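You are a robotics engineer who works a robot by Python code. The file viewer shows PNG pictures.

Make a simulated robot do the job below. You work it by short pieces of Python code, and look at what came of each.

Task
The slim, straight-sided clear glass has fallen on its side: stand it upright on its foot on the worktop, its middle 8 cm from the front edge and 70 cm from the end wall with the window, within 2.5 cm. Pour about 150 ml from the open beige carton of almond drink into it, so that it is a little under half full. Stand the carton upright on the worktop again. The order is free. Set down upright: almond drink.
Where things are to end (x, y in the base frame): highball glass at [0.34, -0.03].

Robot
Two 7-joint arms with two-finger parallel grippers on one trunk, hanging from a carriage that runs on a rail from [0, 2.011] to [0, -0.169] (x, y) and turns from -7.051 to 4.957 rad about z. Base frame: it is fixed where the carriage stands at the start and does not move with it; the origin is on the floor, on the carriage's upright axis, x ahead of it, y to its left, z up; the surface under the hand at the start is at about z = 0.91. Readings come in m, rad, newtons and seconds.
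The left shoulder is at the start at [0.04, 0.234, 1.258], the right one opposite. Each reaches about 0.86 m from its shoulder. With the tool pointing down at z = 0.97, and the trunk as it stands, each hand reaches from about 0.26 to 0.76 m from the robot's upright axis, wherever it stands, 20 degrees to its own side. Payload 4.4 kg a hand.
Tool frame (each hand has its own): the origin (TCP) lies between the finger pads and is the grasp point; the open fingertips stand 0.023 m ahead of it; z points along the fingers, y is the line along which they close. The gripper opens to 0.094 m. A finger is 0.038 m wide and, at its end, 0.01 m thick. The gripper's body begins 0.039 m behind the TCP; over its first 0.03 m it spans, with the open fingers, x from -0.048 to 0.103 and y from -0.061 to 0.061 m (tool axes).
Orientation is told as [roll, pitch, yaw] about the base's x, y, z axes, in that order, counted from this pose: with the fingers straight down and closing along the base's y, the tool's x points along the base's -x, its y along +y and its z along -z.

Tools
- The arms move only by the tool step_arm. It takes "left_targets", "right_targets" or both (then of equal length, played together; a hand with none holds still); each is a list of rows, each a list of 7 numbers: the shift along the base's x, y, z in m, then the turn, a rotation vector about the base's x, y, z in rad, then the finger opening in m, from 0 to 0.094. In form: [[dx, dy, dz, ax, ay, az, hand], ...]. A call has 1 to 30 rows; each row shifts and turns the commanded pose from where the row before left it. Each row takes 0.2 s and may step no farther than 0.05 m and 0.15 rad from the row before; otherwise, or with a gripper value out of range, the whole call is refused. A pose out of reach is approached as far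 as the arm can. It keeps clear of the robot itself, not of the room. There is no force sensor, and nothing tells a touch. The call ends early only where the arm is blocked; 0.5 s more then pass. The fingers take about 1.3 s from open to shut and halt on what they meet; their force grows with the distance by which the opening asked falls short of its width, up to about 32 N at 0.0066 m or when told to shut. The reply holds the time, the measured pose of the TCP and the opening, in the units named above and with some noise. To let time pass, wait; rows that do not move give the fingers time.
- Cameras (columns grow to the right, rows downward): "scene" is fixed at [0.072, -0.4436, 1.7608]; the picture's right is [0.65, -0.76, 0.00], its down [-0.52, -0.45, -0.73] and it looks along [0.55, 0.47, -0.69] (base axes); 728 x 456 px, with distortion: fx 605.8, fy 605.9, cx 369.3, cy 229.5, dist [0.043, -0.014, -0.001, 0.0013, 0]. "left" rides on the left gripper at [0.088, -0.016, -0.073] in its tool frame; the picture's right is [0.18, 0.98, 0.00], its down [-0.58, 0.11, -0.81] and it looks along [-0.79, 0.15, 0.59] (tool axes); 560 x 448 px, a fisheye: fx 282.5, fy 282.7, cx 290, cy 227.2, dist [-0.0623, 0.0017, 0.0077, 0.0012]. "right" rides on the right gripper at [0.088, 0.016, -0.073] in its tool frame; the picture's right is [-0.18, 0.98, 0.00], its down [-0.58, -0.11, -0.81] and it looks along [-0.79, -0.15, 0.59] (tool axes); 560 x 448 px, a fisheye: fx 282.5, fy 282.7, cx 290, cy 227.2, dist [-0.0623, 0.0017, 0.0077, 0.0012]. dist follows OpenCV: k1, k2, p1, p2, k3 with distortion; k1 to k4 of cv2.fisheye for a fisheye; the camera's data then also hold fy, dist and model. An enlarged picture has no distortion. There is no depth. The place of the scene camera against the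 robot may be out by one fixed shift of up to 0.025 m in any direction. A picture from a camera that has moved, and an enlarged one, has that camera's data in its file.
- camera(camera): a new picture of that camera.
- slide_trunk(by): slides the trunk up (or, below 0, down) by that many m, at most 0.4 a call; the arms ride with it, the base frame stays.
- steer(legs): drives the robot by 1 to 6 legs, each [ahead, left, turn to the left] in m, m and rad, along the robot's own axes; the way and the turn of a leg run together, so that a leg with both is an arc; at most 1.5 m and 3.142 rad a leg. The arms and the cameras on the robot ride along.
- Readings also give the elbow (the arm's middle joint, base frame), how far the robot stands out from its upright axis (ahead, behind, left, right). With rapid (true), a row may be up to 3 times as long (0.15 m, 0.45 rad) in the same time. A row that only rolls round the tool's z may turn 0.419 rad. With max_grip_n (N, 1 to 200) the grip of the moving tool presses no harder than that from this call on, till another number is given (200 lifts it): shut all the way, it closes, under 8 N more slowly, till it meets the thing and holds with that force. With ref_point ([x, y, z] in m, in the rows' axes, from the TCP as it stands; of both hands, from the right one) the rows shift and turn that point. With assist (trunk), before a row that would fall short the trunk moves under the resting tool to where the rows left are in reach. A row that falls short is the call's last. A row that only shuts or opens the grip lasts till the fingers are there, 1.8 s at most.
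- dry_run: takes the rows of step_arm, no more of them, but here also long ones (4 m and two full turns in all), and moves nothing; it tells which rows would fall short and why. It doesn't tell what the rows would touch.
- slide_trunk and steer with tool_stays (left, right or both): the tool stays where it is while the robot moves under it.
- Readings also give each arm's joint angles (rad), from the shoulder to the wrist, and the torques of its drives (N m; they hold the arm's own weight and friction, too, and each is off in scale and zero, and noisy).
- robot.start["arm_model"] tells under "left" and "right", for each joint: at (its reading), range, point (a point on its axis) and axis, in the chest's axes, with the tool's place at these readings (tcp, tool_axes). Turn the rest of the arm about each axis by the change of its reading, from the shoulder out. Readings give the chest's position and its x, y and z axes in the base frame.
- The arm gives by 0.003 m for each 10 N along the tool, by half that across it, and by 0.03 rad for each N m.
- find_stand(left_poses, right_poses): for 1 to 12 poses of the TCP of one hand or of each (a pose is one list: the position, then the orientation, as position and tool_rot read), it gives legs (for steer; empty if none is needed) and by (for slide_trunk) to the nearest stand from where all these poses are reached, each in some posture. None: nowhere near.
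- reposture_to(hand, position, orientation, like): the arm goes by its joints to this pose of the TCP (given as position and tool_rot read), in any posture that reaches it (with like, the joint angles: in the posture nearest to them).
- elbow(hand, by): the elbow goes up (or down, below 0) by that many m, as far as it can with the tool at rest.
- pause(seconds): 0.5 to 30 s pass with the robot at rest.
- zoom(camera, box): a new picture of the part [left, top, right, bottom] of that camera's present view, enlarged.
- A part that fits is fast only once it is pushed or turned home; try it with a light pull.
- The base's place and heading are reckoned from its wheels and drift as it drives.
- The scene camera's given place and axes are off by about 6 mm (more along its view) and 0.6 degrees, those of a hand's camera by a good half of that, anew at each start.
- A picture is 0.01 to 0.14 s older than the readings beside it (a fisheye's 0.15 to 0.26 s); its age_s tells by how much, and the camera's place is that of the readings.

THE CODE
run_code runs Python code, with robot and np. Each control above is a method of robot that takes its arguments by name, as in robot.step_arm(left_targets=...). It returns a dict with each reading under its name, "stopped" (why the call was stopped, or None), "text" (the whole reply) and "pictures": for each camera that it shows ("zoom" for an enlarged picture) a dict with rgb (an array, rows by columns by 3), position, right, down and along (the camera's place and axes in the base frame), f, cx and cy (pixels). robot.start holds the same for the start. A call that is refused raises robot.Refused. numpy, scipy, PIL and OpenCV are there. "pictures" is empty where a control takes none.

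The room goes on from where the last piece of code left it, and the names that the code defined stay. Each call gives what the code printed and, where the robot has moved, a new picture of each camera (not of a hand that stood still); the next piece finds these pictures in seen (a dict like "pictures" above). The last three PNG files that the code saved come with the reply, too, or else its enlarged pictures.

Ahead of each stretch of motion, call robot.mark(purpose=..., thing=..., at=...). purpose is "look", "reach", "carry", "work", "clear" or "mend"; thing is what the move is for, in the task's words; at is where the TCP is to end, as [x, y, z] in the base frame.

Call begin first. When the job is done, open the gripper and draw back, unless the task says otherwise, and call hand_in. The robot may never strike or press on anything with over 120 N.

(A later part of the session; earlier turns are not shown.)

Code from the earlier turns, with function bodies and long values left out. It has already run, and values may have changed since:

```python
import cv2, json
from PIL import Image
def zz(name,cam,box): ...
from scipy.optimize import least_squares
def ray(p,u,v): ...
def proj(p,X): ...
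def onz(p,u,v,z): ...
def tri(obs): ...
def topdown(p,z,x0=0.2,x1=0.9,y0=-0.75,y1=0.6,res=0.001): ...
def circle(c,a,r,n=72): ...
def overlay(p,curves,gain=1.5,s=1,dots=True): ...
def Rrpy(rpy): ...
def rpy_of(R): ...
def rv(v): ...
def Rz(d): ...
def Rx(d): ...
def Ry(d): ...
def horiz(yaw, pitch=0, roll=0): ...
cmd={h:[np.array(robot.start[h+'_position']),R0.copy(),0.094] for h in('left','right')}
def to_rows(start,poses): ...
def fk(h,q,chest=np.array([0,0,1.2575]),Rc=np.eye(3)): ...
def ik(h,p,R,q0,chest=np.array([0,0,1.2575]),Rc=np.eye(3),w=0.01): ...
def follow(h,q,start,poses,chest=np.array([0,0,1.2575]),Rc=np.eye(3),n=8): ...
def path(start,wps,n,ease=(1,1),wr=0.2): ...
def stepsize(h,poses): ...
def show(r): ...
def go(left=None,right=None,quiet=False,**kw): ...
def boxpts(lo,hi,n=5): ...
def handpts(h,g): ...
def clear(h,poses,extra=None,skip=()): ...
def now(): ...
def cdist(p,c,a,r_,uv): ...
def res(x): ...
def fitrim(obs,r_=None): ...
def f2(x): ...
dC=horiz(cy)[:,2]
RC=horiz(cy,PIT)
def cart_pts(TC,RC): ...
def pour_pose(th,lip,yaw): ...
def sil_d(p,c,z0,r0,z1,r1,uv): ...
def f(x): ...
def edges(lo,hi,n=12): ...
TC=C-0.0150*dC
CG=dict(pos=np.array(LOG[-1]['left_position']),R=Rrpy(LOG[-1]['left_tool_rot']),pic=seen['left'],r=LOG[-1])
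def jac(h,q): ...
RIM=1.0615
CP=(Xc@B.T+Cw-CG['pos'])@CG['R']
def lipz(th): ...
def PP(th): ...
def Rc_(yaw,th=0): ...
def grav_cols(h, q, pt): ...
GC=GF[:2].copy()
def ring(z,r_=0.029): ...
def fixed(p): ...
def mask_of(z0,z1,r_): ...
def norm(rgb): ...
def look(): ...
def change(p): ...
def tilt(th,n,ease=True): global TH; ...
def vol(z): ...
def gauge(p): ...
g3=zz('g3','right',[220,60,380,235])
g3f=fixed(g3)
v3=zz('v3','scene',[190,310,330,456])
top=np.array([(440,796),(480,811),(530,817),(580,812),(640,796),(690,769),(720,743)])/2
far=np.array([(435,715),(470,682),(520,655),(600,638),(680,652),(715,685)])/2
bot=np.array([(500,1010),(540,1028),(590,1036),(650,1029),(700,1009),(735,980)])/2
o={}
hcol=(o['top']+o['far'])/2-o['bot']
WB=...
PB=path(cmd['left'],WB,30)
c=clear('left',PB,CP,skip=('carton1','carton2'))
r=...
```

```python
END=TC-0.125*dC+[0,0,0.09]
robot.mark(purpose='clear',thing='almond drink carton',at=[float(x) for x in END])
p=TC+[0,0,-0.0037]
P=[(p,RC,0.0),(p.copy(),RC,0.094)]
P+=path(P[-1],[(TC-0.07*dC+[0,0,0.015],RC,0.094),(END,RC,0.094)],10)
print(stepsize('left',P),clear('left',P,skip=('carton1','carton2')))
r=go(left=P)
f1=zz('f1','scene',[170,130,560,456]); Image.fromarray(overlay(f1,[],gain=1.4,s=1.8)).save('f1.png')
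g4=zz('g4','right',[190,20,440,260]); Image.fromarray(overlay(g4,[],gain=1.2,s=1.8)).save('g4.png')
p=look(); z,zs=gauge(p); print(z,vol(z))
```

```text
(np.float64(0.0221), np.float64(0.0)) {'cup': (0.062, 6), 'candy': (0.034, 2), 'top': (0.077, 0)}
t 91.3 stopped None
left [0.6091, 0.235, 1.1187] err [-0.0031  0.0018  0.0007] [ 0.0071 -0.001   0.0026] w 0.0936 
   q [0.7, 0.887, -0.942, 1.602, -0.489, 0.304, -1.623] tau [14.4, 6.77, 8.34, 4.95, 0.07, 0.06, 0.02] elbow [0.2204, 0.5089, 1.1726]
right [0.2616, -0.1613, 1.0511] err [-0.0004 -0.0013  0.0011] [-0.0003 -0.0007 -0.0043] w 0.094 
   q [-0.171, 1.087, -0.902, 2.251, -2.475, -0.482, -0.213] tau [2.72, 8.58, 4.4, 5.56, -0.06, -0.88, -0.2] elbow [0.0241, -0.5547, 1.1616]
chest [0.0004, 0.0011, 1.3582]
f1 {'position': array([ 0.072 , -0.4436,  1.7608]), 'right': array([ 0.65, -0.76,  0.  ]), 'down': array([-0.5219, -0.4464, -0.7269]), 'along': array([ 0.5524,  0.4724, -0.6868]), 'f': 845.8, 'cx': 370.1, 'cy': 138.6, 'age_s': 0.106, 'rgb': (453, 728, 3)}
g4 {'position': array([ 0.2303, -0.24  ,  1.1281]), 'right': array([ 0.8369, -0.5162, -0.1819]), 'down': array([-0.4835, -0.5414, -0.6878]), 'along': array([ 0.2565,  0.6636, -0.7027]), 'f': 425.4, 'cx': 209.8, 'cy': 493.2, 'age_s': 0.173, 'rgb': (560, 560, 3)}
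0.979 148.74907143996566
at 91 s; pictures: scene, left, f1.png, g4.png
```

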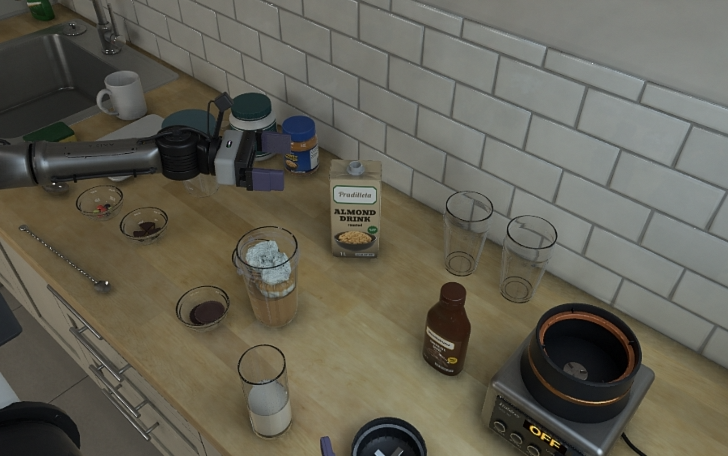

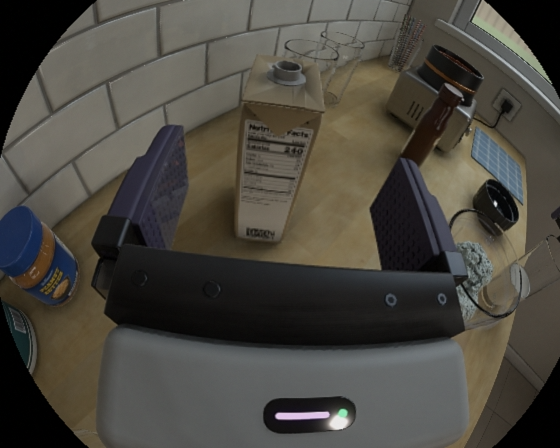

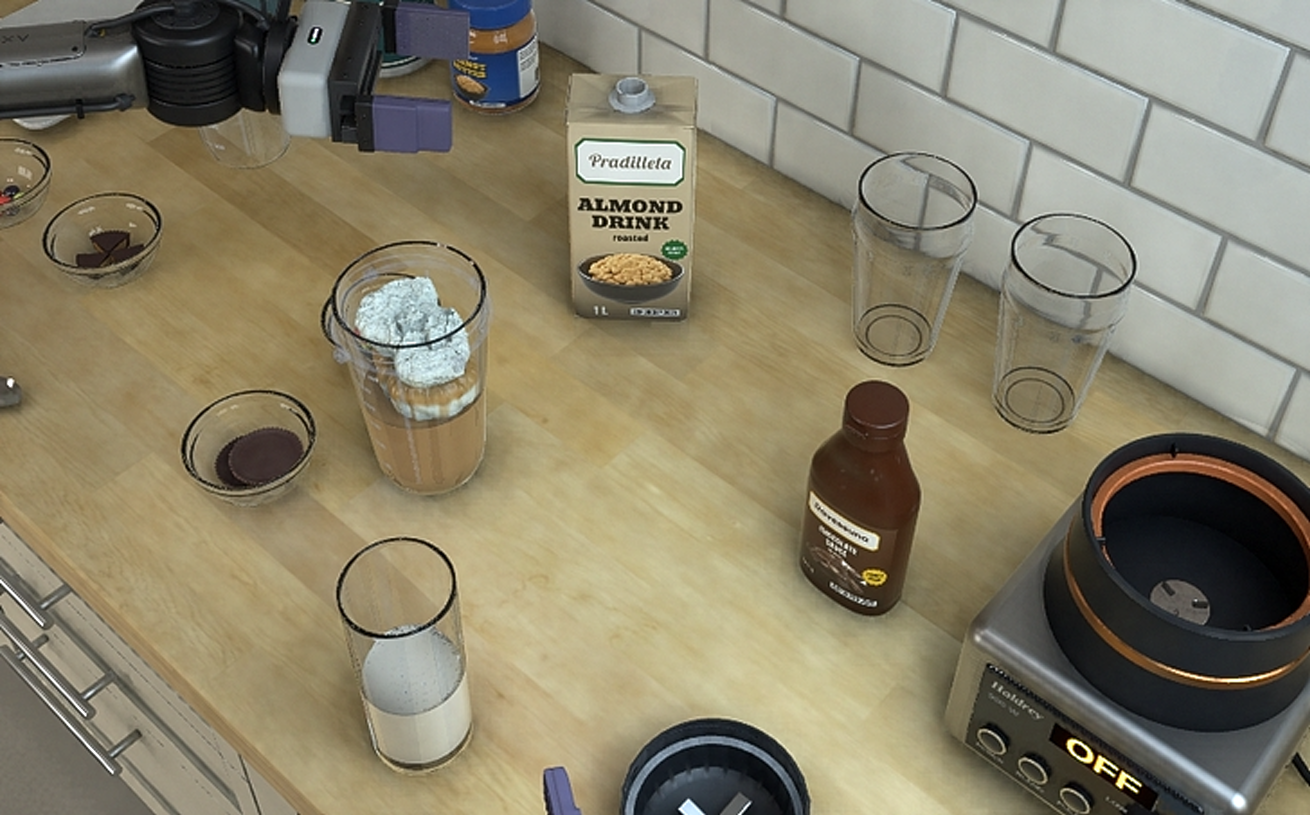

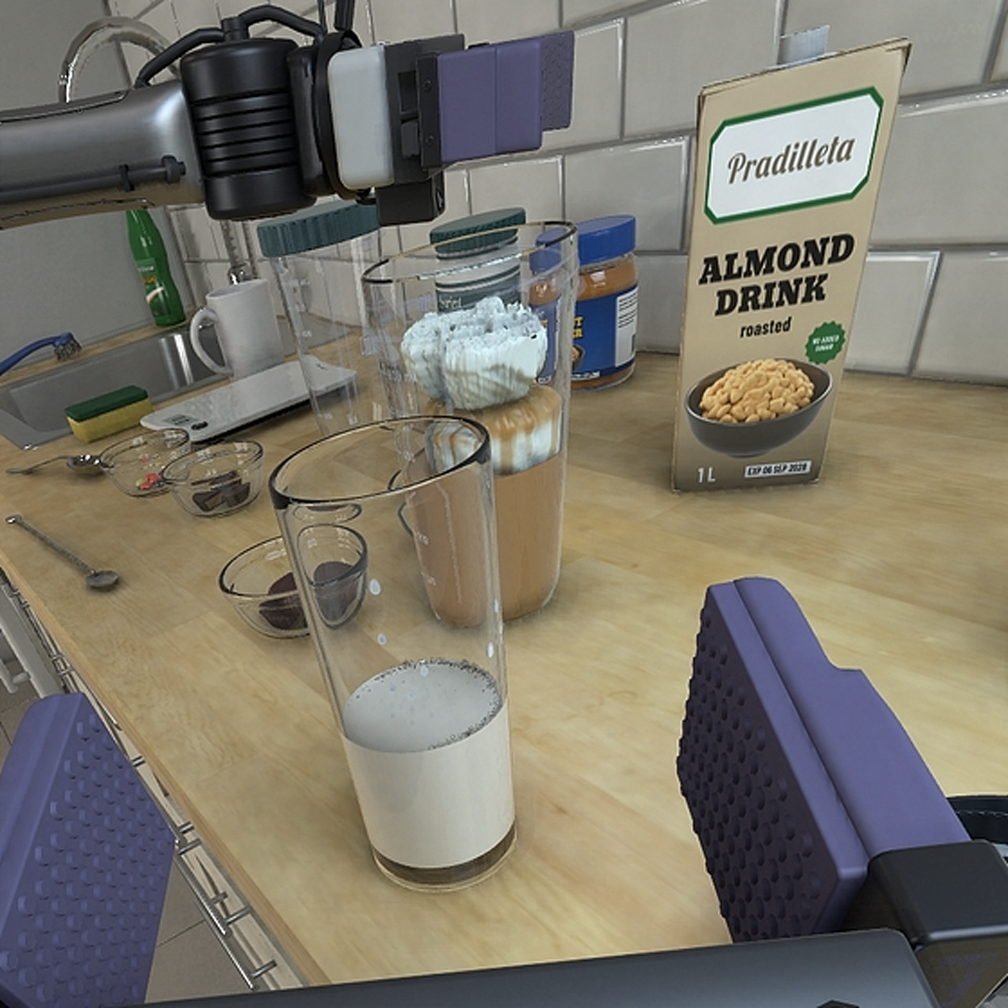

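Request:
hand_in()

```text
Handed in.
```

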